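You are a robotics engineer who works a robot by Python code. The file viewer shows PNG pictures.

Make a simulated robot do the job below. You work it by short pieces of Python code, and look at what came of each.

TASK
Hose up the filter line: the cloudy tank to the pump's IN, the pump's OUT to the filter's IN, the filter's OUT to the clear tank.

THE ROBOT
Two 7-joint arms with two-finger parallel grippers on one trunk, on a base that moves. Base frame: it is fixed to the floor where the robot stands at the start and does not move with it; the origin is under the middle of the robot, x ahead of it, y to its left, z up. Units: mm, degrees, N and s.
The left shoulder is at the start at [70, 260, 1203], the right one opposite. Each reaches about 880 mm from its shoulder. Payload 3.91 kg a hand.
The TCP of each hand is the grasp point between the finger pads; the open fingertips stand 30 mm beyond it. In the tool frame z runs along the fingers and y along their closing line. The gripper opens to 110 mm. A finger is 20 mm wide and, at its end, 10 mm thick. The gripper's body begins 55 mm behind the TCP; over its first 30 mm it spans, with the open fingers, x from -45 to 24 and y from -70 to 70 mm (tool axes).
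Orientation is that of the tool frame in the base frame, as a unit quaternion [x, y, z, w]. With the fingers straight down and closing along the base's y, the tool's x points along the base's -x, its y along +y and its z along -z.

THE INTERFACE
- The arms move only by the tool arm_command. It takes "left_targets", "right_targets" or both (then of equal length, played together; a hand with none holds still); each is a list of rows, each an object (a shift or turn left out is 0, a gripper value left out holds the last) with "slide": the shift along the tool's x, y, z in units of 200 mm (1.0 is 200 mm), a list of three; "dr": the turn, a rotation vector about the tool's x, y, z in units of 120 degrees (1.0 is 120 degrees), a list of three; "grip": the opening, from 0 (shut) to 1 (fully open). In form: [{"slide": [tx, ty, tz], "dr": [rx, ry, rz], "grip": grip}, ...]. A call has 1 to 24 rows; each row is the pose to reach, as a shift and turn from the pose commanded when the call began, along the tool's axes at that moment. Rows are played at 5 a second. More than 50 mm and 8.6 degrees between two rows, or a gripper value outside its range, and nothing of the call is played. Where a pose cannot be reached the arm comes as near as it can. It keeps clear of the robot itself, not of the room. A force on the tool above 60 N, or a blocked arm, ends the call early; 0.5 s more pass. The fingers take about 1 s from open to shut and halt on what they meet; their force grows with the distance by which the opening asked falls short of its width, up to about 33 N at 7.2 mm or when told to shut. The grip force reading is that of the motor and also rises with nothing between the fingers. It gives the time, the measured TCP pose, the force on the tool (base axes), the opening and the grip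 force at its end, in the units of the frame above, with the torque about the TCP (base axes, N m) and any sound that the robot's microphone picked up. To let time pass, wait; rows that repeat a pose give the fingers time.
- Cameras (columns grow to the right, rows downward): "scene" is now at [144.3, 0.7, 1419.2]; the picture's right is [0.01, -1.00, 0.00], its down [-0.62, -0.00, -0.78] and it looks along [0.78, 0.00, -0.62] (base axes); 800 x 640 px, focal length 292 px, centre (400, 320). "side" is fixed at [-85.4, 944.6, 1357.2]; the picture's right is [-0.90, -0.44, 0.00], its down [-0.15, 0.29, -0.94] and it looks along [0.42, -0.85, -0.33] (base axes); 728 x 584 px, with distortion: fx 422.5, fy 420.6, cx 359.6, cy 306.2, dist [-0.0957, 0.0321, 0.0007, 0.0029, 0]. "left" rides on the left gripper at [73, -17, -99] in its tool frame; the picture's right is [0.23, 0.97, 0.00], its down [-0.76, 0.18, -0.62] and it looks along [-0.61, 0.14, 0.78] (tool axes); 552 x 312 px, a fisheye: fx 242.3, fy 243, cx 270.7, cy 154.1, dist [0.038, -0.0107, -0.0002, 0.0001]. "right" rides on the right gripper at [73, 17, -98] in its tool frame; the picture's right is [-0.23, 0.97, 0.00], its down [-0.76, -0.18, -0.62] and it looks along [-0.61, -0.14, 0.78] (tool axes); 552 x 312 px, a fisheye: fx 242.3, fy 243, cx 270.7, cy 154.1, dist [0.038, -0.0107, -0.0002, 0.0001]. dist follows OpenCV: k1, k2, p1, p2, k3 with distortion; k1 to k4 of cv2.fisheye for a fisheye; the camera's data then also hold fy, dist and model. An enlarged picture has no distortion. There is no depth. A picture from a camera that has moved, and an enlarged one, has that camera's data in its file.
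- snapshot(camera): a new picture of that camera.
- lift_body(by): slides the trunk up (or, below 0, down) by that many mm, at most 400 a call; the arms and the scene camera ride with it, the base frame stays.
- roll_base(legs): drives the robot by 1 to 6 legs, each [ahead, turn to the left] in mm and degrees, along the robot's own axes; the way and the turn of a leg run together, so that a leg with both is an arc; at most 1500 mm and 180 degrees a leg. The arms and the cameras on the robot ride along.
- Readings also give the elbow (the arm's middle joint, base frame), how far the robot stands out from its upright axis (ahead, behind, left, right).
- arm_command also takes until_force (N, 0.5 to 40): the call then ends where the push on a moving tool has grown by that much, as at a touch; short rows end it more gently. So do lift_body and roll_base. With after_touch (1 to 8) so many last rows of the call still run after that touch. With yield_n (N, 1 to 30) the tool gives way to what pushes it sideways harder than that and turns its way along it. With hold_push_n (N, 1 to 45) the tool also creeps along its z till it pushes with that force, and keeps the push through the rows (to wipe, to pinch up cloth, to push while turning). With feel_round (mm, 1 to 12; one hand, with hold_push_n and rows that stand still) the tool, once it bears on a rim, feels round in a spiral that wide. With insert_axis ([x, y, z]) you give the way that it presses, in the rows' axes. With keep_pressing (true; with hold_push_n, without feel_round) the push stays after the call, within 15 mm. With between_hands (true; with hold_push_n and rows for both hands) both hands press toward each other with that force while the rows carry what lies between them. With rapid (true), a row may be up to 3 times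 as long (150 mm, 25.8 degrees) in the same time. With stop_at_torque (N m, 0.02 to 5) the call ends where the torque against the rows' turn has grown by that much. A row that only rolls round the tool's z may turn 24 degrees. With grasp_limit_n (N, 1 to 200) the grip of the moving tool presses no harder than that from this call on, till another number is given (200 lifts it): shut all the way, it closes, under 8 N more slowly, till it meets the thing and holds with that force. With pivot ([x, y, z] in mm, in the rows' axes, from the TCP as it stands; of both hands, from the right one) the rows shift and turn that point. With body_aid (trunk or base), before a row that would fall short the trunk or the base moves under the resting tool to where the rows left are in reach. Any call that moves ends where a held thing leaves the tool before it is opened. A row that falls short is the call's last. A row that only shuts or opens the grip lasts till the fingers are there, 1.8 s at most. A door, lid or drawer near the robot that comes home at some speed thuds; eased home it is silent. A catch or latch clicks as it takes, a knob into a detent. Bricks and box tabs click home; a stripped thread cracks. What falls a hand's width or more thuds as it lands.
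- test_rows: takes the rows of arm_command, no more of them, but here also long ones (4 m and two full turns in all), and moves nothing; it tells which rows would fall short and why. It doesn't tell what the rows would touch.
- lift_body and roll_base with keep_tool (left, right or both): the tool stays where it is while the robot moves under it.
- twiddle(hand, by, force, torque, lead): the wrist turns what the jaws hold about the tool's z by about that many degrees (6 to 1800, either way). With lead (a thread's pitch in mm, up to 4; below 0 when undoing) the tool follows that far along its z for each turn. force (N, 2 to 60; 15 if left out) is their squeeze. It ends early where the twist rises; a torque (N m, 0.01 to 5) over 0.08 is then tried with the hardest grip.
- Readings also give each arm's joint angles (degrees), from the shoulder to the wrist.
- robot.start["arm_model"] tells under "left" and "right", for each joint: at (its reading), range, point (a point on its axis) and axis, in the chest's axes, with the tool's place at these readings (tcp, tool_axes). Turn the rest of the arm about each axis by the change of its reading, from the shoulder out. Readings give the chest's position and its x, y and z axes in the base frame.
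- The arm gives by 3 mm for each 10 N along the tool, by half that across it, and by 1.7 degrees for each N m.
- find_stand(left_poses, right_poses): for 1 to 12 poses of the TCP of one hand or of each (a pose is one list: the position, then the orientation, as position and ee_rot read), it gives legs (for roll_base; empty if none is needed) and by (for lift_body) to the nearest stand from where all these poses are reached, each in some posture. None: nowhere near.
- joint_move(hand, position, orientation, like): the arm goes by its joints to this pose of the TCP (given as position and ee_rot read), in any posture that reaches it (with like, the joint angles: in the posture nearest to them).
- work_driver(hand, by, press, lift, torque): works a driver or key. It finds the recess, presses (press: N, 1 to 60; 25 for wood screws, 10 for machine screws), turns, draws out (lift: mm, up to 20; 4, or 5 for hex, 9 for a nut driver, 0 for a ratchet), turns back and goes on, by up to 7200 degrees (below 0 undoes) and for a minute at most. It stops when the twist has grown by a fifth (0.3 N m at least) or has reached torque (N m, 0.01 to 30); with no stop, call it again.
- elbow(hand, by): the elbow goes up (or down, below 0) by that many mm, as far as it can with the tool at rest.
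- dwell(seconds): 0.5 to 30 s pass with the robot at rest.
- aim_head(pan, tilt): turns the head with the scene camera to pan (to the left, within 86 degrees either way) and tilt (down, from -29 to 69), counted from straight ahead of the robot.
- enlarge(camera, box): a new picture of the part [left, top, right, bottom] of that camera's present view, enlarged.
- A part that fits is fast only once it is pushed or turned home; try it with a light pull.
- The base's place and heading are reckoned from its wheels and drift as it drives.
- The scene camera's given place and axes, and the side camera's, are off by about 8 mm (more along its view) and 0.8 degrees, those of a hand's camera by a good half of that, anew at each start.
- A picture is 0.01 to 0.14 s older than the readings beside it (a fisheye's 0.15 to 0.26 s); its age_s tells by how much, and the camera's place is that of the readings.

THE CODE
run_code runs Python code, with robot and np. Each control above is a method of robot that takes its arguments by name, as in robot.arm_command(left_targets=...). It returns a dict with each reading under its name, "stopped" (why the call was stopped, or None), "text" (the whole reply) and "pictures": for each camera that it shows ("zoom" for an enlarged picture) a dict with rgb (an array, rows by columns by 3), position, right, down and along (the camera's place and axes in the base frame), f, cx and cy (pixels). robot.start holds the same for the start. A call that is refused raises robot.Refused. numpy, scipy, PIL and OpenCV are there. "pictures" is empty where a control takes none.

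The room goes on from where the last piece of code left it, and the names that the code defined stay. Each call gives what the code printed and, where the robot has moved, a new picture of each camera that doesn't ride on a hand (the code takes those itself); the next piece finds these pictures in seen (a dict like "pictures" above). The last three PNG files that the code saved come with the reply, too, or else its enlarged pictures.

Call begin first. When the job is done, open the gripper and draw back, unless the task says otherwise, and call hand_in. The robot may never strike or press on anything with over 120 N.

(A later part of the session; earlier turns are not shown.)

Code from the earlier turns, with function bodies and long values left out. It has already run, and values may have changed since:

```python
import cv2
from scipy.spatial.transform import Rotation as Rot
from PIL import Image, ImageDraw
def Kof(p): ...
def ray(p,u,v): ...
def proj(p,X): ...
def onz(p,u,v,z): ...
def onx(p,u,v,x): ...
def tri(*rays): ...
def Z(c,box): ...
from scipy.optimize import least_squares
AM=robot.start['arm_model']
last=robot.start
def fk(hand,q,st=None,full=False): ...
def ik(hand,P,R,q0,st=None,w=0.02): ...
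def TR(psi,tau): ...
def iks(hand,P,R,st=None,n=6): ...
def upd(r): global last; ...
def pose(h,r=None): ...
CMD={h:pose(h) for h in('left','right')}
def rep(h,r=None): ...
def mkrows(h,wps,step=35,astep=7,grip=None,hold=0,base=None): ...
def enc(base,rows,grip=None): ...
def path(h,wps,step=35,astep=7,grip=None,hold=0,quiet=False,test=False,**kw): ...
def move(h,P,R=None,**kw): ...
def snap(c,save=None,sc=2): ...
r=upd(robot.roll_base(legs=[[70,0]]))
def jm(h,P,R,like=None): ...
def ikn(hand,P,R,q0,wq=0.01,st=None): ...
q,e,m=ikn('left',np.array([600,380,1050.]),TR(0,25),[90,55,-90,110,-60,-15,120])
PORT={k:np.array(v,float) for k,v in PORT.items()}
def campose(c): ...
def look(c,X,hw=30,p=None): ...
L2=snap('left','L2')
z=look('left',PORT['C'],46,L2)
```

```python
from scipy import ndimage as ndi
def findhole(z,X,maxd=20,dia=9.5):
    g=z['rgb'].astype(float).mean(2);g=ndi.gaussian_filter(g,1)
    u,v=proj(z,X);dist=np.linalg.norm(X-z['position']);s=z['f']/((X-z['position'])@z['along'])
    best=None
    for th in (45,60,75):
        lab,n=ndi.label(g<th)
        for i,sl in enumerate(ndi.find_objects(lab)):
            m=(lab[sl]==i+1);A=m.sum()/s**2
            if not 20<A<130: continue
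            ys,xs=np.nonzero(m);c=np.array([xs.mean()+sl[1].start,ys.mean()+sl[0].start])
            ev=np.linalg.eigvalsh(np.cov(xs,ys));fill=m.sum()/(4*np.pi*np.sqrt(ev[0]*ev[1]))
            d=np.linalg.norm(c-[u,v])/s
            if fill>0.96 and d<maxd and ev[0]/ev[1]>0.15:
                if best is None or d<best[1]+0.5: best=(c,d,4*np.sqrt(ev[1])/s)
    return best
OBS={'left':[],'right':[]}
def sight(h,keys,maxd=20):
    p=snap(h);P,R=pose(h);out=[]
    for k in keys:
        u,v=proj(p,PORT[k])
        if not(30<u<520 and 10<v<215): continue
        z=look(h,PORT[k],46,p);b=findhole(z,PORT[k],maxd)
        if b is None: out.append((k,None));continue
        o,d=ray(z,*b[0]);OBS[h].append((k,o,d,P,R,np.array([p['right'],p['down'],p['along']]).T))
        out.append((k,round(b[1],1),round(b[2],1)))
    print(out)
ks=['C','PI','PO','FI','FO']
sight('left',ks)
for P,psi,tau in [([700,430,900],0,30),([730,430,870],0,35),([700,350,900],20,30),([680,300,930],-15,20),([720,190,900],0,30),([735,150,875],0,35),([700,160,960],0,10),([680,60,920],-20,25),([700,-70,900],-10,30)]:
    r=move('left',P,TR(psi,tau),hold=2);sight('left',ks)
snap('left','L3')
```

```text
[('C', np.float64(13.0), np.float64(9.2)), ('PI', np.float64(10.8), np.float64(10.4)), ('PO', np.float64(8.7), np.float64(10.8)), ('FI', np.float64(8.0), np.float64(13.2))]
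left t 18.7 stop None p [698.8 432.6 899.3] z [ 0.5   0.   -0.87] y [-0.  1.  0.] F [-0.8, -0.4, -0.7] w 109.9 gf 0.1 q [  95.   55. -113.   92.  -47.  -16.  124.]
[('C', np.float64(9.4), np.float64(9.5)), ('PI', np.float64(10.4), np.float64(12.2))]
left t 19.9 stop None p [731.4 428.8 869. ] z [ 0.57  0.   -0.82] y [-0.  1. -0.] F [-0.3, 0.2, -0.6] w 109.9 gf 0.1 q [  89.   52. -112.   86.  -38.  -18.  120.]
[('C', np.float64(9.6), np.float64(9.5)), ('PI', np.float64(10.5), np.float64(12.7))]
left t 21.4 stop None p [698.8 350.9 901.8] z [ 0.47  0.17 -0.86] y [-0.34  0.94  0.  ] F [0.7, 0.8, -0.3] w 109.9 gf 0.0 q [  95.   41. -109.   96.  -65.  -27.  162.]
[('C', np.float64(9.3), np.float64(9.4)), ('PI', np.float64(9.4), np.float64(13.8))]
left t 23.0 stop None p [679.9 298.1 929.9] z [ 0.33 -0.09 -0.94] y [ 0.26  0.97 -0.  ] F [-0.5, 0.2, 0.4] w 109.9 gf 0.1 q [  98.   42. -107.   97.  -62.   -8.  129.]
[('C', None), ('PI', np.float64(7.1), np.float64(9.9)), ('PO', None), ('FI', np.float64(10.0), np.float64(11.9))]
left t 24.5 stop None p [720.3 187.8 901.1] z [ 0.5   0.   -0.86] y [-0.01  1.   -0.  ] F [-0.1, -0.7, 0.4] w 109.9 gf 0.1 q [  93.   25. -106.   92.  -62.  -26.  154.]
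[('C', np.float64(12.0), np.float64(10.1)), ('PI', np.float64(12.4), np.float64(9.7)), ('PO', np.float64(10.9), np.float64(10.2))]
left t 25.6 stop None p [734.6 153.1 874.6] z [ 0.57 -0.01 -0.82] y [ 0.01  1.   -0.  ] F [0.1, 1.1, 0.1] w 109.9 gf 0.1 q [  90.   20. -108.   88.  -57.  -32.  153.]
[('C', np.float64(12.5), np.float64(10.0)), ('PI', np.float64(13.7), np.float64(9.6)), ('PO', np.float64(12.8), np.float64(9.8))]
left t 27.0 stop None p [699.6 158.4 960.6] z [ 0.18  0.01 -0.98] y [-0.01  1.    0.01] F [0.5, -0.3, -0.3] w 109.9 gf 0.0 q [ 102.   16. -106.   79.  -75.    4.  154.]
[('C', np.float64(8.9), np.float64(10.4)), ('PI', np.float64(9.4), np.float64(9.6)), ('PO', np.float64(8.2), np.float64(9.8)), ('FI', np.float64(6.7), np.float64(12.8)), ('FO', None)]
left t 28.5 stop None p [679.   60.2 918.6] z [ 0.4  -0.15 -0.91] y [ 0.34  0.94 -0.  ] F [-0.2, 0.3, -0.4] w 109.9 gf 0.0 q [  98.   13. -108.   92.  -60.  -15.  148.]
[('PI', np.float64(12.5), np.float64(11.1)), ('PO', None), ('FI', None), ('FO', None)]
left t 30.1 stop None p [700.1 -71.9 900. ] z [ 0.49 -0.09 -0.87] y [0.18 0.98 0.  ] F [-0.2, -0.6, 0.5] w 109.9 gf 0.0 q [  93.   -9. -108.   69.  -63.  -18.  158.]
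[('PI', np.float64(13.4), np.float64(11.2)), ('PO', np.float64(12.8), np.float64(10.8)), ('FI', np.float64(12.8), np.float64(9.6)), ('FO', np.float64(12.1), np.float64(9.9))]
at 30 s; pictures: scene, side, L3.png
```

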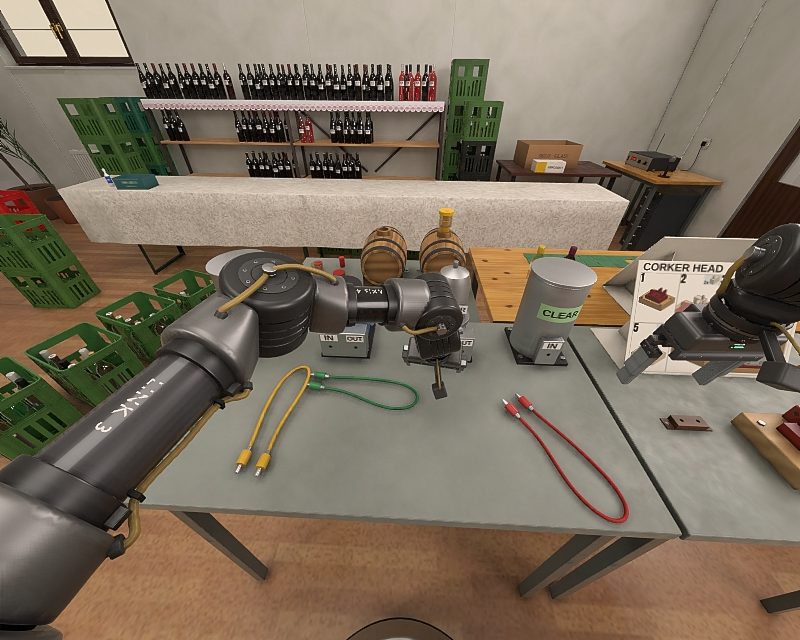

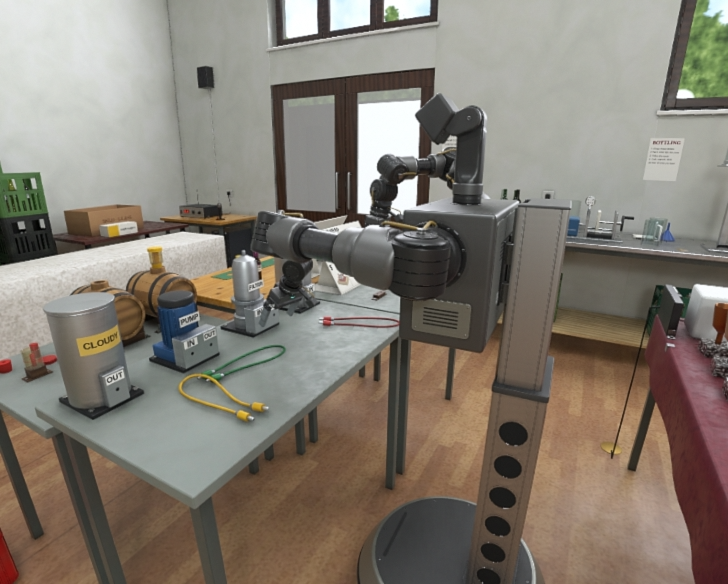

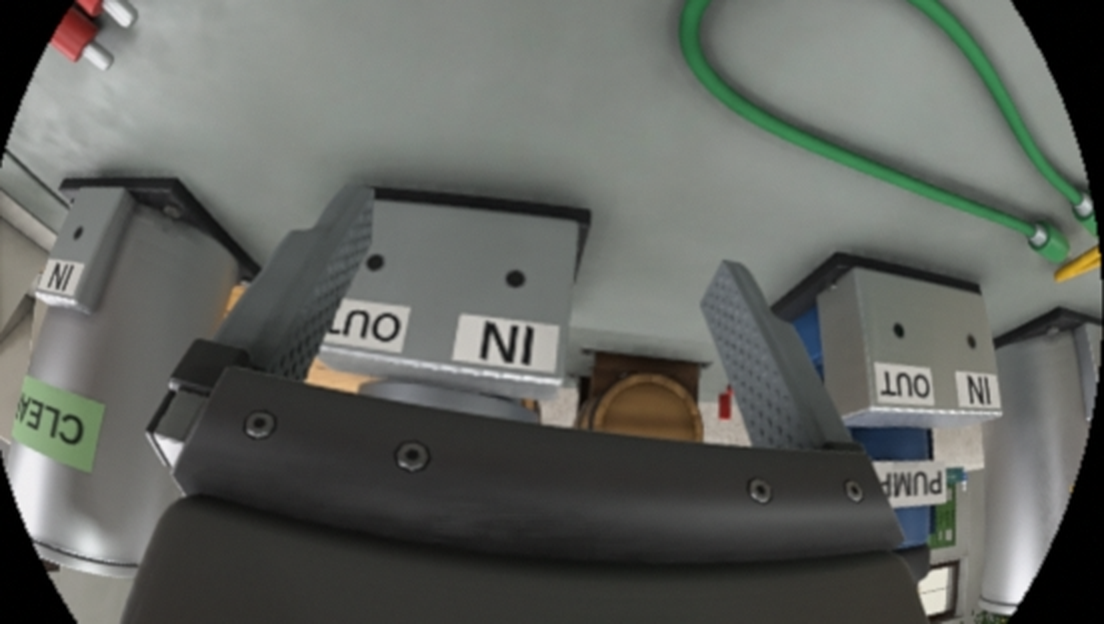

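```python
print(last['text'])
CAL={'left':np.zeros(6),'right':np.zeros(6)}
def corr(o,d,R,c):
    return o+R@c[:3], R@Rot.from_rotvec(np.radians(c[3:])).as_matrix()@R.T@d
def bundle(hands):
    keys=sorted({o[0] for h in hands for o in OBS[h]})
    def f(x):
        res=[]
        for j,h in enumerate(hands):
            c=x[6*j:6*j+6]
            for k,o,d,P,R,_ in OBS[h]:
                i=6*len(hands)+3*keys.index(k);X=x[i:i+3]
                oo,dd=corr(o,d,R,c);L=np.linalg.norm(X-oo)
                res+=list(np.cross(X-oo,dd)/(0.3+L*0.001))
        for j,h in enumerate(hands):
            res+=list(x[6*j:6*j+3]/3)+list(x[6*j+3:6*j+6]/0.4)
        return np.array(res)
    x0=np.r_[np.concatenate([CAL[h] for h in hands]),np.concatenate([PORT[k] for k in keys])]
    s=least_squares(f,x0,loss='soft_l1');cov=np.linalg.inv(s.jac.T@s.jac);sd=np.sqrt(np.diag(cov))
    for j,h in enumerate(hands): CAL[h]=s.x[6*j:6*j+6];print(h,CAL[h],sd[6*j:6*j+6])
    for i,k in enumerate(keys):
        j=6*len(hands)+3*i;PORT[k]=s.x[j:j+3];print(k,PORT[k],sd[j:j+3])
    for h in hands:
        print([(k,round(float(np.linalg.norm(np.cross(PORT[k]-corr(o,d,R,CAL[h])[0],corr(o,d,R,CAL[h])[1]))),1)) for k,o,d,P,R,_ in OBS[h]])
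bundle(['left'])
```

```text
t: 30.1
left_position: [700.1, -71.9, 900.0]
left_ee_rot: [0.09, 0.962, -0.023, 0.257]
left_ft_force: [-0.2, -0.6, 0.5]
left_mean force: [0.12, -0.43, -0.37]
left_wrist_torque: [-0.01, 0.05, 0.01]
left_grip_width: 109.9
left_gripper_force: 0.0
left_joint angles: [93.3, -9.4, -107.8, 68.9, -62.9, -18.4, 157.7]
left_elbow: [507.1, 169.0, 1200.1]
right_position: [519.5, -399.6, 1079.5]
right_ee_rot: [0.0, 0.996, 0.002, 0.087]
right_ft_force: [0.1, 0.3, 0.7]
right_mean force: [-0.18, -0.16, 0.0]
right_wrist_torque: [0.03, -0.01, 0.01]
right_grip_width: 110.1
right_gripper_force: 0.1
right_joint angles: [141.2, 56.8, -128.2, 122.3, -76.5, 16.8, 150.2]
right_elbow: [300.6, -561.7, 1352.0]
left joints allow a turn about the tool's z of: [350.0, -160.0]
trunk travel left (down, up): [-701.0, 239.0]
robot x, y, heading: [71.5, 0.9, 0.2]
stands out: [664.0, 284.0, 325.0, 644.0]
chest position: [70.6, -0.7, 1187.8]
chest axes: [[1.0, 0.0004, -0.0002], [-0.0004, 1.0, 0.0007], [0.0002, -0.0007, 1.0]]
head pan, tilt: [0.3, 38.6]
code9:20: RuntimeWarning: invalid value encountered in sqrt
  s=least_squares(f,x0,loss='soft_l1');cov=np.linalg.inv(s.jac.T@s.jac);sd=np.sqrt(np.diag(cov))
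left [ 6.77 -3.57 -0.57  0.11 -0.24  0.16] [1.94 2.28 1.78 0.11 0.2  0.12]
C [808.73 430.67 848.58] [1.59 2.39 2.11]
FI [786.17 -89.29 850.52] [2.47 2.45 1.88]
FO [ 793.03 -162.74  846.11] [nan nan nan]
PI [798.41 200.98 849.7 ] [1.47 2.36 2.06]
PO [798.77 131.37 848.05] [1.7  2.39 2.09]
[('C', 5.9), ('PI', 3.1), ('PO', 2.6), ('FI', 7.9), ('C', 1.1), ('PI', 1.2), ('C', 0.3), ('PI', 0.2), ('C', 1.3), ('PI', 1.7), ('PI', 2.5), ('FI', 3.0), ('C', 1.1), ('PI', 1.0), ('PO', 0.1), ('C', 0.5), ('PI', 0.7), ('PO', 1.1), ('C', 0.9), ('PI', 0.7), ('PO', 1.0), ('FI', 1.0), ('PI', 0.4), ('PI', 2.9), ('PO', 0.5), ('FI', 0.1), ('FO', 0.0)]
at 30 s; pictures: none, as the robot has not moved
```

```python
OBS['left']=OBS['left'][4:]
def dw(s=0.6): return upd(robot.dwell(seconds=s))
dw();sight('left',ks)
for P,psi,tau in [([720,-90,880],-10,40),([690,-40,950],-35,10),([700,100,900],-35,25),([690,260,900],-45,30),([690,260,960],0,5),([690,480,900],-35,30),([600,380,950],0,30)]:
    r=move('left',P,TR(psi,tau),hold=1,quiet=True);dw();sight('left',ks)
bundle(['left'])
```

```text
[('PI', np.float64(4.6), np.float64(10.8)), ('PO', np.float64(3.9), np.float64(10.4)), ('FI', np.float64(5.8), np.float64(9.0)), ('FO', np.float64(7.3), np.float64(9.8))]
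[('PI', np.float64(5.9), np.float64(10.7)), ('PO', np.float64(4.6), np.float64(10.0)), ('FI', np.float64(6.0), np.float64(9.0)), ('FO', np.float64(8.8), np.float64(9.6))]
[('PI', np.float64(5.7), np.float64(14.5)), ('PO', np.float64(5.0), np.float64(12.4)), ('FI', np.float64(7.9), np.float64(9.1)), ('FO', np.float64(4.7), np.float64(9.5))]
[('PI', np.float64(4.3), np.float64(11.2)), ('PO', None), ('FI', np.float64(9.8), np.float64(9.4)), ('FO', None)]
[('C', np.float64(4.0), np.float64(15.5)), ('PI', np.float64(6.6), np.float64(9.2)), ('PO', np.float64(5.8), np.float64(9.3)), ('FI', None), ('FO', None)]
[('C', None), ('PI', np.float64(6.4), np.float64(9.7)), ('PO', None)]
[('C', np.float64(6.7), np.float64(9.2)), ('PI', None), ('PO', None), ('FI', None), ('FO', None)]
[('C', np.float64(5.0), np.float64(9.1)), ('PI', np.float64(7.3), np.float64(10.4)), ('PO', np.float64(6.3), np.float64(11.1))]
left [ 2.21 -4.25 -0.99 -0.33 -0.19 -0.06] [0.92 0.74 1.14 0.08 0.15 0.08]
C [810.24 431.72 852.13] [0.78 0.76 1.16]
FI [792.45 -88.16 851.6 ] [0.89 0.79 1.19]
FO [ 788.97 -158.09  852.41] [1.77 0.99 1.4 ]
PI [802.18 202.49 852.  ] [0.53 0.75 1.14]
PO [800.03 132.72 851.92] [0.57 0.79 1.14]
[('C', 1.0), ('PI', 1.5), ('C', 0.2), ('PI', 0.7), ('C', 0.9), ('PI', 0.9), ('PI', 2.9), ('FI', 3.0), ('C', 1.1), ('PI', 0.8), ('PO', 0.3), ('C', 0.6), ('PI', 0.7), ('PO', 0.6), ('C', 1.0), ('PI', 0.7), ('PO', 0.7), ('FI', 1.4), ('PI', 0.3), ('PI', 1.5), ('PO', 1.6), ('FI', 0.9), ('FO', 0.4), ('PI', 0.5), ('PO', 0.4), ('FI', 0.4), ('FO', 0.2), ('PI', 0.7), ('PO', 0.9), ('FI', 0.9), ('FO', 0.6), ('PI', 0.4), ('PO', 0.2), ('FI', 0.4), ('FO', 0.8), ('PI', 0.7), ('FI', 0.6), ('C', 0.9), ('PI', 0.4), ('PO', 0.3), ('PI', 0.5), ('C', 1.1), ('C', 0.4), ('PI', 0.3), ('PO', 0.5)]
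at 47 s; pictures: scene, side, 131_zoom.png, 132_zoom.png, 133_zoom.png
```

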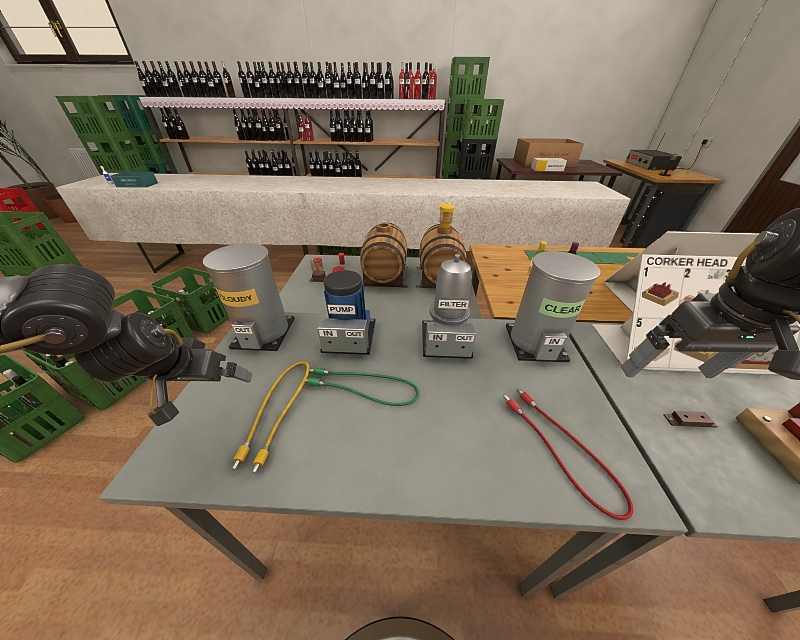

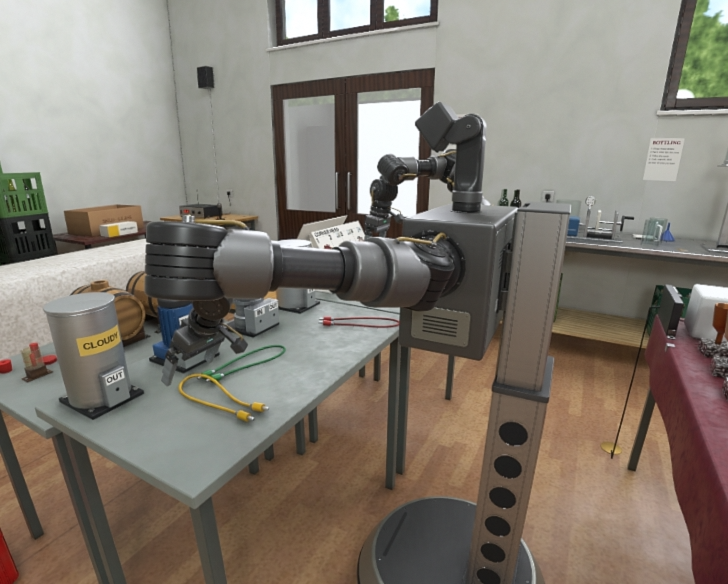

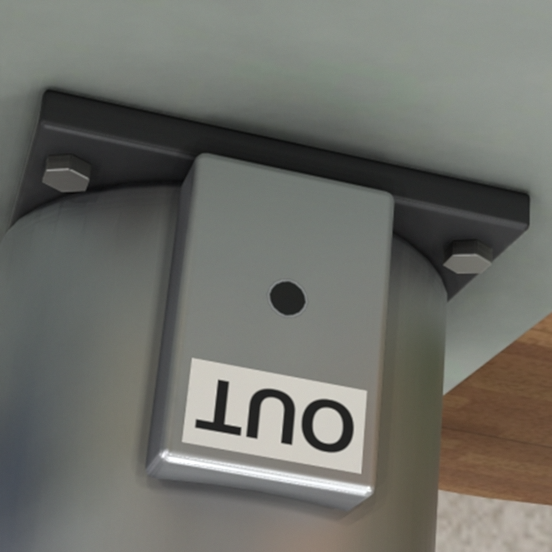

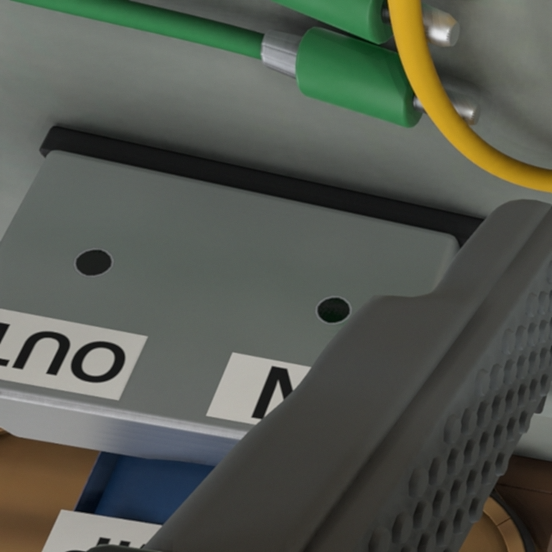

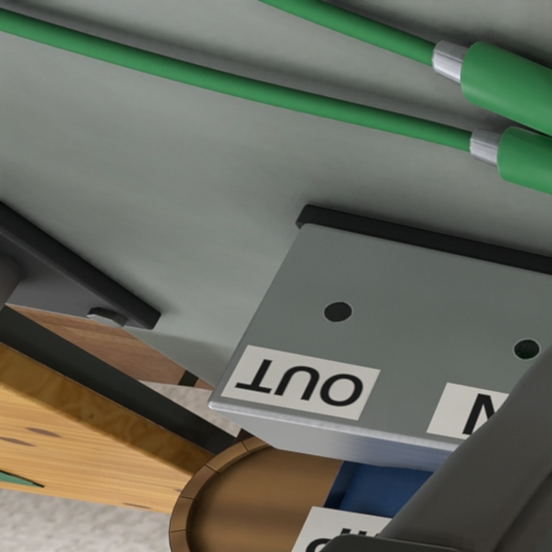

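```python
def fix(p,h):
    P,R=pose(h);c=CAL[h];M=R@Rot.from_rotvec(np.radians(c[3:])).as_matrix()@R.T
    q=dict(p);q['position']=np.array(p['position'])+R@c[:3]
    for k in('right','down','along'): q[k]=M@np.array(p[k])
    return q
move('left',[600,420,850],TR(0,30),grip=34,hold=2)
r=move('left',[600,420,815],None,step=4,until_force=4);print(r['text'])
move('left',[600,420,900],TR(0,30))
```

```text
left t 48.9 stop None p [600.  419.9 851.7] z [ 0.5   0.   -0.87] y [-0.  1.  0.] F [0.2, -0.4, 0.5] w 33.8 gf 0.1 q [  96.   64. -120.  113.  -44.  -28.  130.]
left t 50.9 stop stopped in row 8 (left hand): the force on the tool changed by as much as was asked; the commanded pose now lies on the row's line, as far along as the tool got p [600.  421.1 830.7] z [ 0.5   0.   -0.87] y [-0.  1.  0.] F [0.2, 0.3, 1.0] w 33.8 gf 0.0 q [  98.   63. -124.  112.  -40.  -28.  130.]
t: 50.9
left_position: [600.0, 421.1, 830.7]
left_ee_rot: [0.0, 0.966, 0.001, 0.259]
left_ft_force: [0.2, 0.3, 1.0]
left_wrist_torque: [0.01, 0.02, 0.02]
left_grip_width: 33.8
left_gripper_force: 0.0
left_joint angles: [97.5, 62.9, -124.3, 112.2, -40.2, -27.8, 129.6]
left_elbow: [335.8, 584.3, 1175.2]
right_position: [520.1, -399.0, 1081.3]
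right_ee_rot: [0.0, 0.996, 0.002, 0.087]
right_ft_force: [0.7, -0.4, -0.5]
right_wrist_torque: [-0.01, 0.06, 0.02]
right_grip_width: 110.1
right_gripper_force: 0.1
right_joint angles: [143.5, 56.0, -127.9, 121.1, -77.9, 19.5, 149.4]
right_elbow: [291.7, -557.3, 1341.9]
left joints allow a turn about the tool's z of: [300.0, -40.0]
trunk travel left (down, up): [-678.0, 262.0]
robot x, y, heading: [71.5, 0.9, 0.2]
stands out: [554.0, 284.0, 665.0, 640.0]
chest position: [70.5, 0.3, 1167.2]
chest axes: [[1.0, 0.0002, -0.0001], [-0.0002, 1.0, -0.0001], [0.0001, 0.0001, 1.0]]
head pan, tilt: [0.3, 38.6]
stopped in row 8 (left hand): the force on the tool changed by as much as was asked; the commanded pose now lies on the row's line, as far along as the tool got
left t 51.8 stop None p [598.8 419.6 897.6] z [ 0.5   0.   -0.87] y [-0.  1.  0.] F [0.3, -0.4, 0.0] w 33.8 gf 0.1 q [ 108.   64. -122.  117.  -52.  -23.  136.]
at 52 s; pictures: scene, side
```

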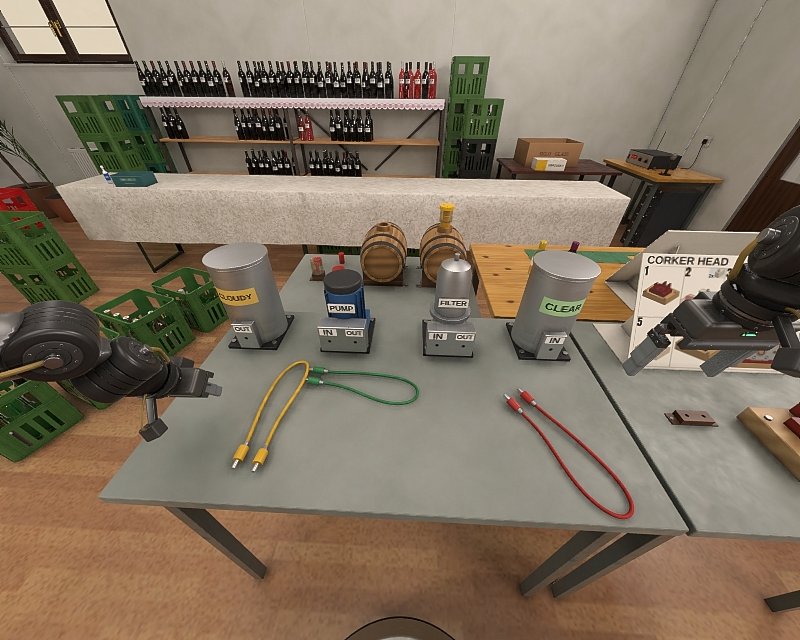

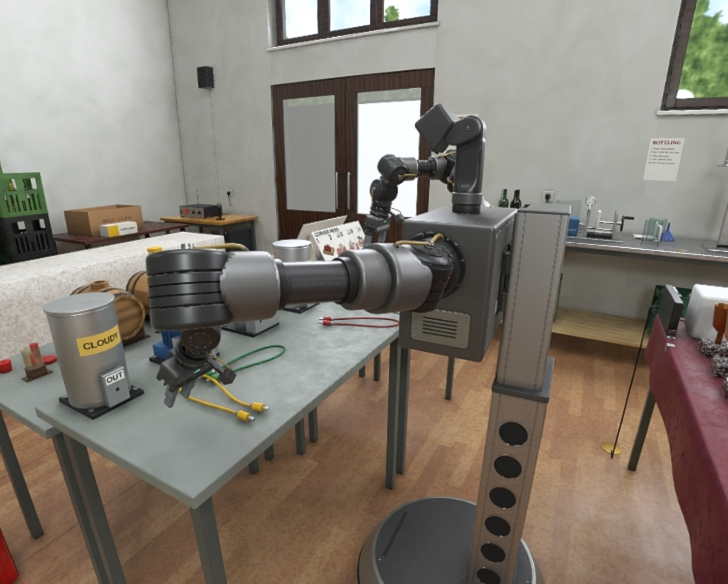

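```python
ZT=800.5
def ortho(p,x0,x1,y0,y1,z,s=4,grid=10,name='o'):
    # image: up=+x, left=+y
    xs=np.arange(x1,x0,-1/s);ys=np.arange(y1,y0,-1/s)
    X,Y=np.meshgrid(xs,ys,indexing='ij');W=np.stack([X,Y,np.full_like(X,z)],-1)-p['position']
    c=np.stack([W@p['right'],W@p['down'],W@p['along']],-1)
    a,b=c[...,0]/c[...,2],c[...,1]/c[...,2]
    if p.get('model')=='fisheye':
        r=np.hypot(c[...,0],c[...,1])+1e-9;th=np.arctan2(r,c[...,2]);k=p['dist']
        td=th*(1+k[0]*th**2+k[1]*th**4+k[2]*th**6+k[3]*th**8);a,b=c[...,0]/r*td,c[...,1]/r*td
    u=p['f']*a+p['cx'];v=p.get('fy',p['f'])*b+p['cy']
    im=cv2.remap(p['rgb'],u.astype(np.float32),v.astype(np.float32),cv2.INTER_CUBIC)
    raw=im.copy()
    if name:
        I=Image.fromarray(im);d=ImageDraw.Draw(I,'RGBA')
        for x in np.arange(np.ceil(x0/grid)*grid,x1,grid):
            d.line([(0,(x1-x)*s),(I.width,(x1-x)*s)],fill=(0,0,255,60));d.text((2,(x1-x)*s),str(int(x)),fill=(255,255,255,255))
        for y in np.arange(np.ceil(y0/grid)*grid,y1,grid):
            d.line([((y1-y)*s,0),((y1-y)*s,I.height)],fill=(0,0,255,60));d.text(((y1-y)*s+1,2),str(int(y)),fill=(255,255,255,255))
        I.save(name+'.png')
    return raw,X,Y
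def Rv(psi,tau,n=1): return TR(psi,tau)
wps=[([560,380,960],TR(0,10)),([540,350,960],TR(90,5)),([530,330,930],TR(175,15)),([535,325,880],TR(175,30)),([525,325,833],TR(175,30))]
path('left',wps,test=True)
path('left',wps[:4],test=True)
```

```text
left hand would fall short: row 4, 5, 6, 7, 8, 9, 10, 11, 12, 13, 14, 15, 16, 17 (row 4: joint 5, 7 at its end (1 is at the shoulder); short by 6.0 mm and 14.0 degrees; another posture of the arm reaches the last pose; with body_aid the robot looks for a place from which the rows are in reach)
left hand would fall short: row 4, 5, 6, 7, 8, 9, 10, 11, 12, 13, 14, 15, 16 (row 4: joint 5, 7 at its end (1 is at the shoulder); short by 6.0 mm and 14.0 degrees; another posture of the arm reaches the last pose; with body_aid the robot looks for a place from which the rows are in reach)
at 52 s; pictures: scene, side
```

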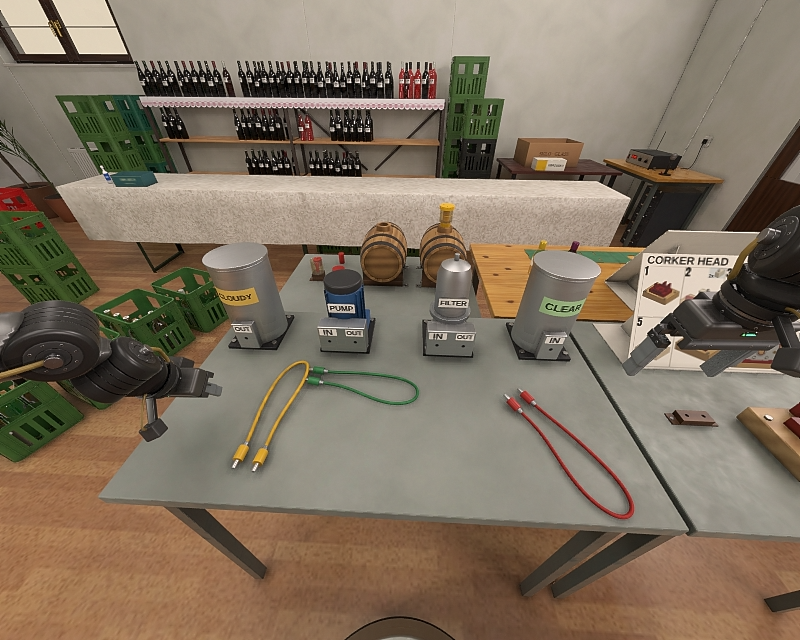

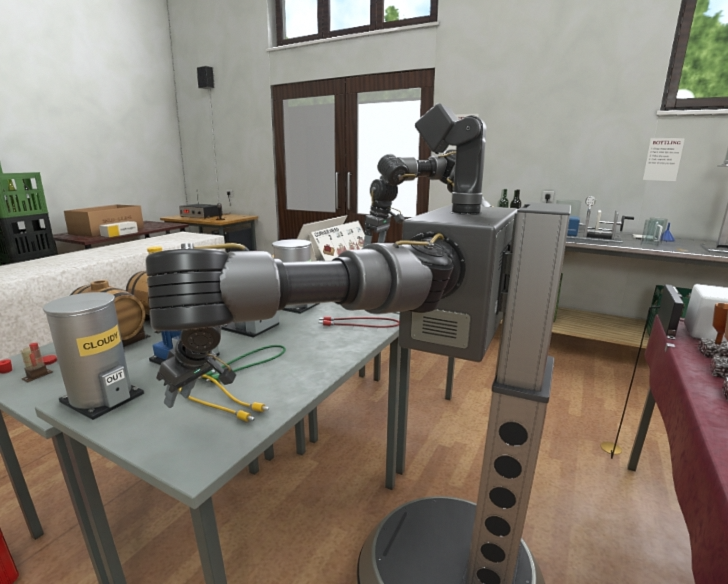

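```python
wps=[([570,380,940],TR(-45,15)),([550,340,930],TR(-100,15)),([540,300,900],TR(-150,20)),([530,290,890],TR(-185,30)),([515,287,833],TR(-185,30))]
r=path('left',wps,test=True)
if 'every row' in r['text']:
    path('left',wps[:4],grip=60);dw()
    p=fix(snap('left','L'),'left')
    z=fix(look('left',[505,305,811],70),'left')
    ortho(z,455,575,250,370,811.5,s=6)
```

```text
left hand would fall short: row 15, 16 (row 15: joint 3, 7 at its end (1 is at the shoulder); short by 4.0 mm and 178.0 degrees; another posture of the arm reaches the last pose; with body_aid the robot looks for a place from which the rows are in reach)
at 52 s; pictures: scene, side
```

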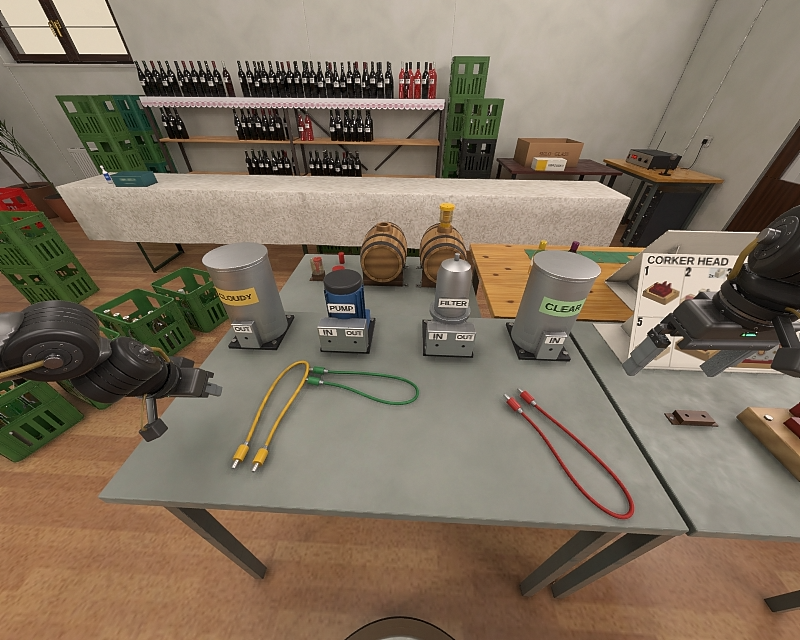

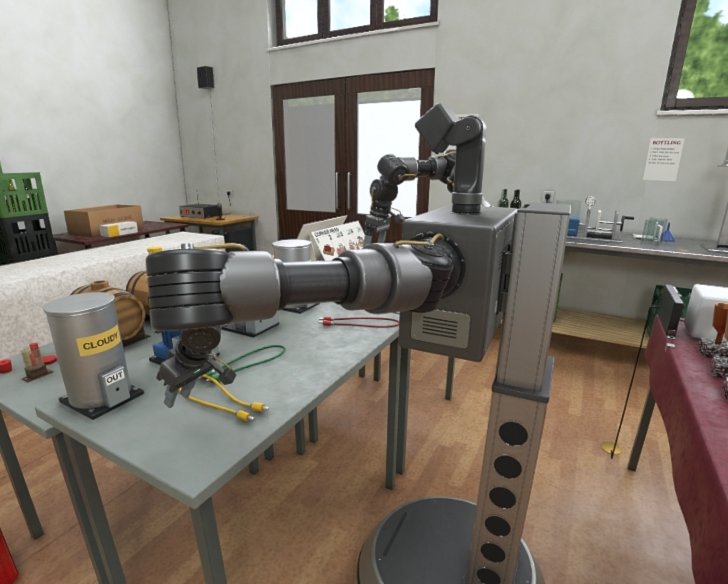

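```python
def enc(base,rows,grip=None):
    p0,R0=base;out=[];prev=np.zeros(3)
    for P,R in rows:
        rv=np.degrees(Rot.from_matrix(R0.T@R).as_rotvec());n=np.linalg.norm(rv)
        if n>90:
            alt=rv*(n-360)/n
            if np.linalg.norm(alt-prev)<np.linalg.norm(rv-prev): rv=alt
        prev=rv
        d={'slide':[float(x) for x in R0.T@(P-p0)/200],'dr':[float(x) for x in rv/120]}
        if grip is not None: d['grip']=float(grip/110)
        out.append(d)
    return out
r=path('left',wps,test=True)
if 'every row' in r['text']:
    path('left',wps[:4],grip=60);dw()
    p=fix(snap('left','L'),'left')
    z=fix(look('left',[505,305,811],70),'left')
    ortho(z,455,575,250,370,811.5,s=6)
```

```text
every row is in reach
left t 58.5 stop None p [533. 289. 892.] z [-0.5   0.04 -0.86] y [-0.09 -1.    0.  ] F [-0.9, 0.3, -0.2] w 59.5 gf 0.0 q [ 108.   24. -134.   92.  -72.   41.  -38.]
at 59 s; pictures: scene, side, L.png, o.png
```

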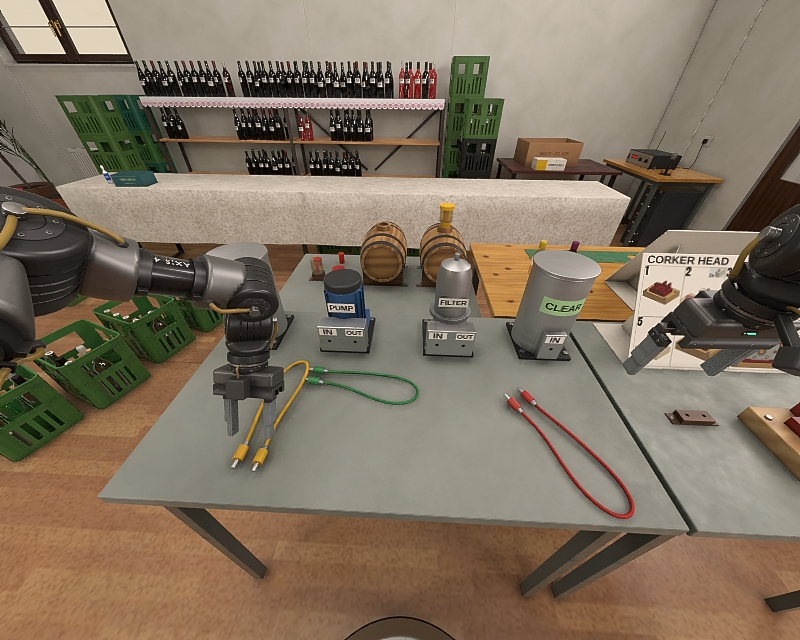

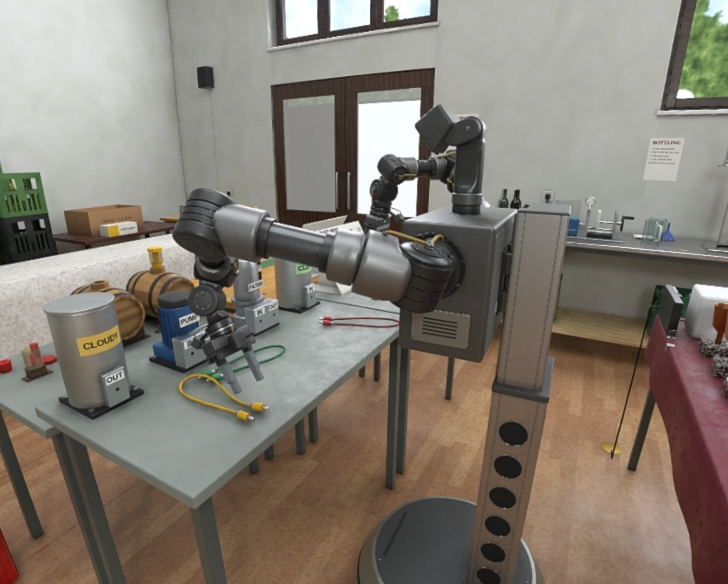

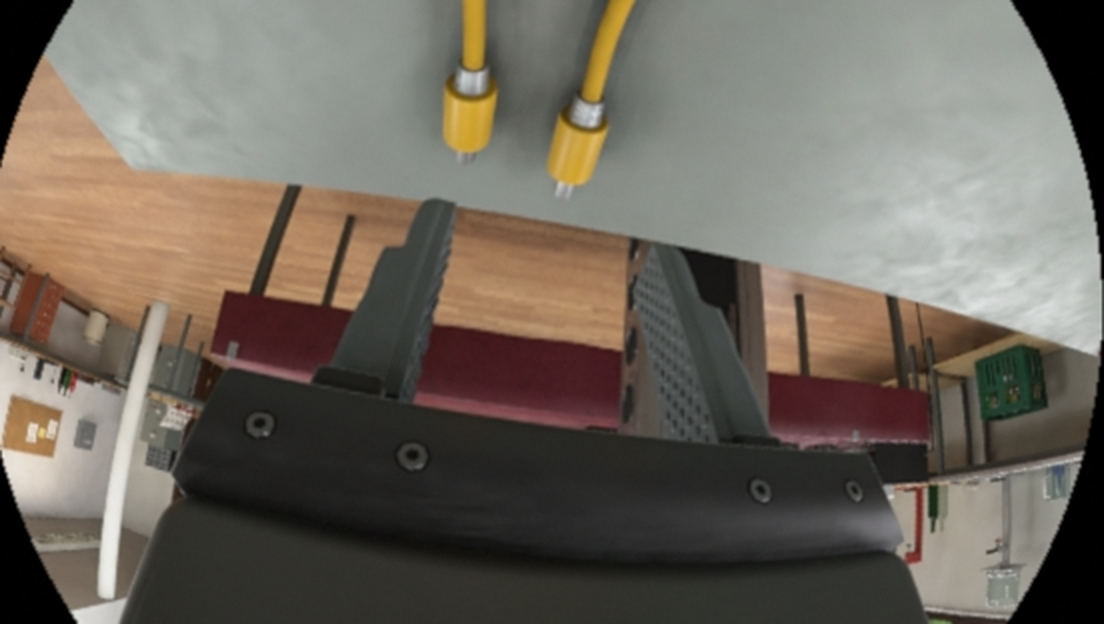

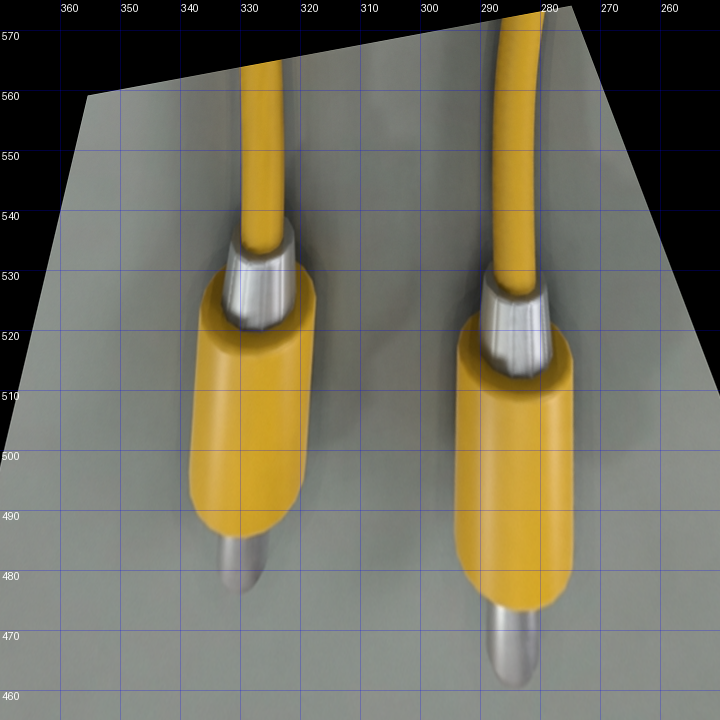

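```python
V=[z]
def zoomat(c,X,hw):
    p=snap(c);H,W=p['rgb'].shape[:2];u,v=proj(p,X);hh=hw*H/W
    return Z(c,[int(u-hw),int(v-hh),int(u+hw),int(v+hh)])
path('left',[([540,300,880],TR(-140,25)),([515,325,870],TR(-100,30))]);dw()
z=fix(look('left',[505,305,811],70),'left');V.append(z);Image.fromarray(z['rgb']).save('a.png')
zs=zoomat('scene',[505,305,811],40);Image.fromarray(zs['rgb']).save('b.png')
Image.fromarray(V[0]['rgb']).save('c.png')
```

```text
left t 62.1 stop None p [512.6 326.1 871. ] z [-0.08 -0.49 -0.87] y [ 0.99 -0.17  0.01] F [0.1, 0.4, -0.1] w 59.5 gf 0.1 q [  97.   62. -113.  110.  -54.   21.   40.]
at 63 s; pictures: scene, side, a.png, b.png, c.png
```

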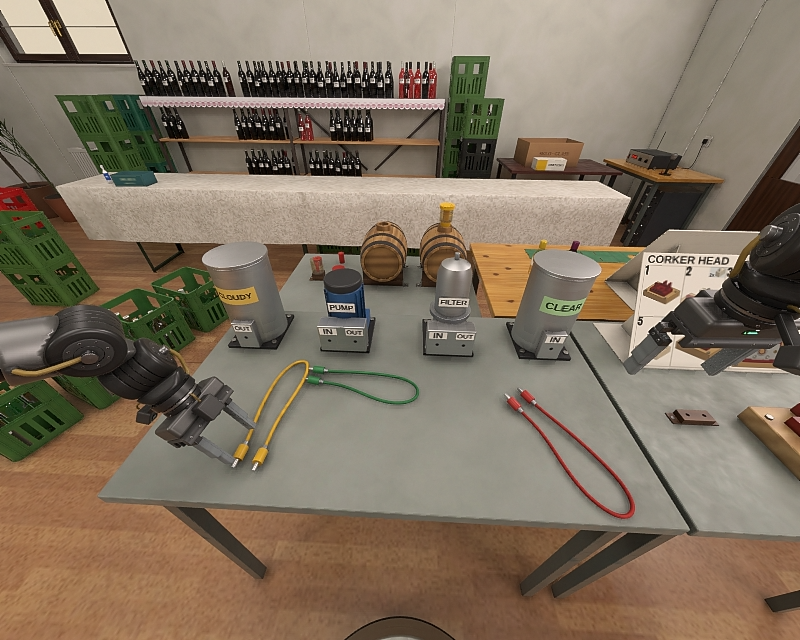

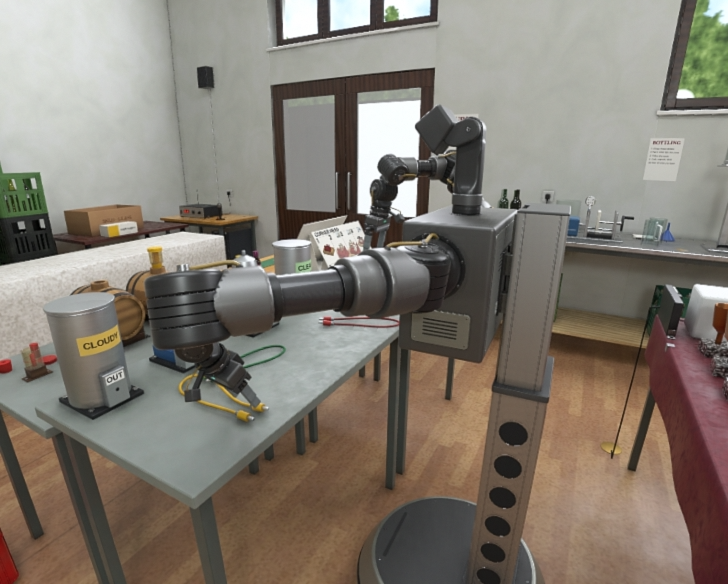

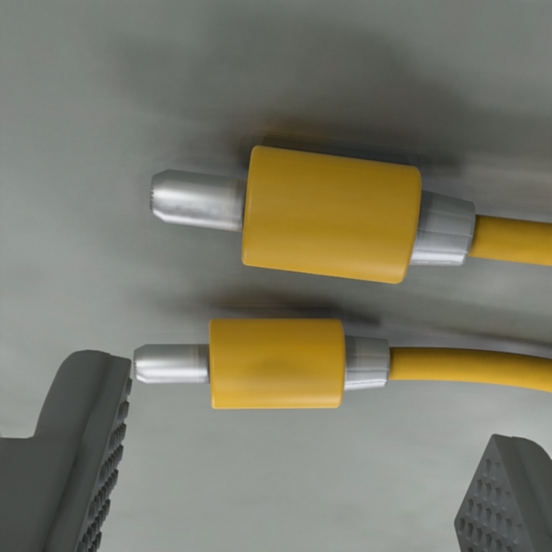

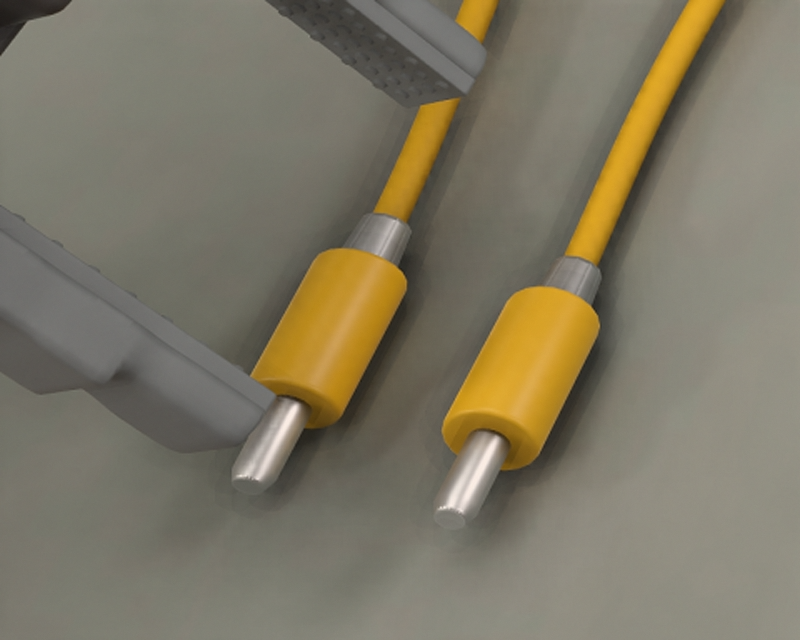

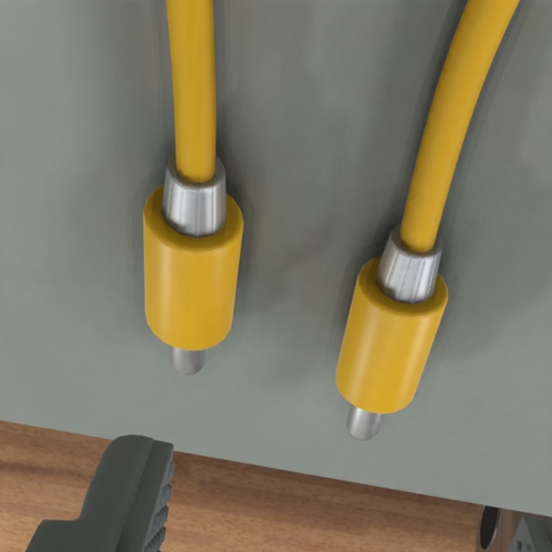

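```python
def cmask(rgb,col):
    hsv=cv2.cvtColor(rgb,cv2.COLOR_RGB2HSV).astype(int);H,S,Vv=hsv[...,0],hsv[...,1],hsv[...,2]
    if col=='y': return (H>14)&(H<32)&(S>130)&(Vv>50)
    if col=='g': return (H>50)&(H<85)&(S>85)&(Vv>30)
    if col=='r': return ((H<6)|(H>172))&(S>110)&(Vv>45)
def pproj(p,X):
    W=np.atleast_2d(X)-p['position'];d=W@p['along']
    return np.c_[p['f']*(W@p['right'])/d+p['cx'],p['f']*(W@p['down'])/d+p['cy']]
def axis_of(psi,pit):
    a,b=np.radians([psi,pit]);return np.array([np.cos(a)*np.cos(b),np.sin(a)*np.cos(b),np.sin(b)])
def cyl(C,a,s0,s1,r,n=48,ch=0):
    e1=np.cross(a,[0,0,1.]);e1/=np.linalg.norm(e1);e2=np.cross(a,e1);t=np.linspace(0,2*np.pi,n,endpoint=False)
    ring=np.outer(np.cos(t),e1)+np.outer(np.sin(t),e2)
    if ch: return np.r_[C+a*s0+ring*(r-ch),C+a*(s0+ch)+ring*r,C+a*(s1-ch)+ring*r,C+a*s1+ring*(r-ch)]
    return np.r_[C+a*s0+ring*r,C+a*s1+ring*r]
def bodyhull(z,col,C):
    m=cmask(z['rgb'],col);m=ndi.binary_opening(m,iterations=2);lab,n=ndi.label(m)
    u,v=pproj(z,C)[0];s=z['f']/((C-z['position'])@z['along']);best=None
    for i in range(1,n+1):
        mm=lab==i
        if mm.sum()<100*s*s: continue
        if ndi.distance_transform_edt(mm).max()<5.2*s: continue
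        ys,xs=np.nonzero(mm);d=np.hypot(xs.mean()-u,ys.mean()-v)
        if best is None or d<best[0]: best=(d,xs,ys)
    if best is None: return None
    return cv2.convexHull(np.c_[best[1],best[2]].astype(np.float32))[:,0],s
TH=np.linspace(0,2*np.pi,72,endpoint=False);DIR=np.c_[np.cos(TH),np.sin(TH)]
BR,BL=10.,30.
def fitplug(views,col,C0,psi0,free=False,zprior=None,pitprior=None,name='fit'):
    C0=np.array(C0,float);Hs=[bodyhull(z,col,C0) for z in views]
    def f(x):
        r,L=(x[5],x[6]) if free else (BR,BL);a=axis_of(x[3],x[4]);pts=cyl(x[:3],a,-L/2,L/2,r,ch=0.7);res=[]
        for z,Hh in zip(views,Hs):
            if Hh is None: continue
            h,s=Hh;res+=list(((pproj(z,pts)@DIR.T).max(0)-(h@DIR.T).max(0)-0.5)/s/0.3)
        if zprior: res.append((x[2]-zprior)/0.1)
        if pitprior is not None: res.append((x[4]-pitprior)/0.5)
        return np.array(res)
    s=least_squares(f,np.r_[C0,psi0,0,[BR,BL] if free else []],loss='cauchy')
    x=s.x;print('plug',x,'med res',np.median(np.abs(s.fun))*.3)
    if name:
        ims=[]
        for z in views: ims.append(drawplug(z,x[:3],axis_of(x[3],x[4])))
        Image.fromarray(np.concatenate([cv2.resize(i,(552,int(552*i.shape[0]/i.shape[1])))[:552] if i.shape[0]==i.shape[1] else cv2.resize(i,(int(552*i.shape[1]/i.shape[0]),552)) for i in ims],1)).save(name+'.png')
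    return x
PL=18.
def drawplug(z,C,a,im=None):
    im=z['rgb'].copy() if im is None else im
    for pts in(cyl(C,a,-BL/2,BL/2,BR,ch=.7),cyl(C,a,BL/2,BL/2+PL,4,ch=1.0)):
        cv2.polylines(im,[cv2.convexHull(np.round(pproj(z,pts)).astype(np.int32))],True,(0,0,255),1)
    return im
y1=fitplug(V,'y',[510,328,811],178,free=True,name='a');y2=fitplug(V,'y',[500,284,811],180,free=True,name='b')
```

```text
plug [510.46 327.91 810.91 176.39   1.75   9.47  28.17] med res 0.07803969022045708
plug [502.15 284.59 812.43 177.72  10.05   9.42  27.89] med res 0.1271472110704287
at 63 s; pictures: a.png, b.png
```

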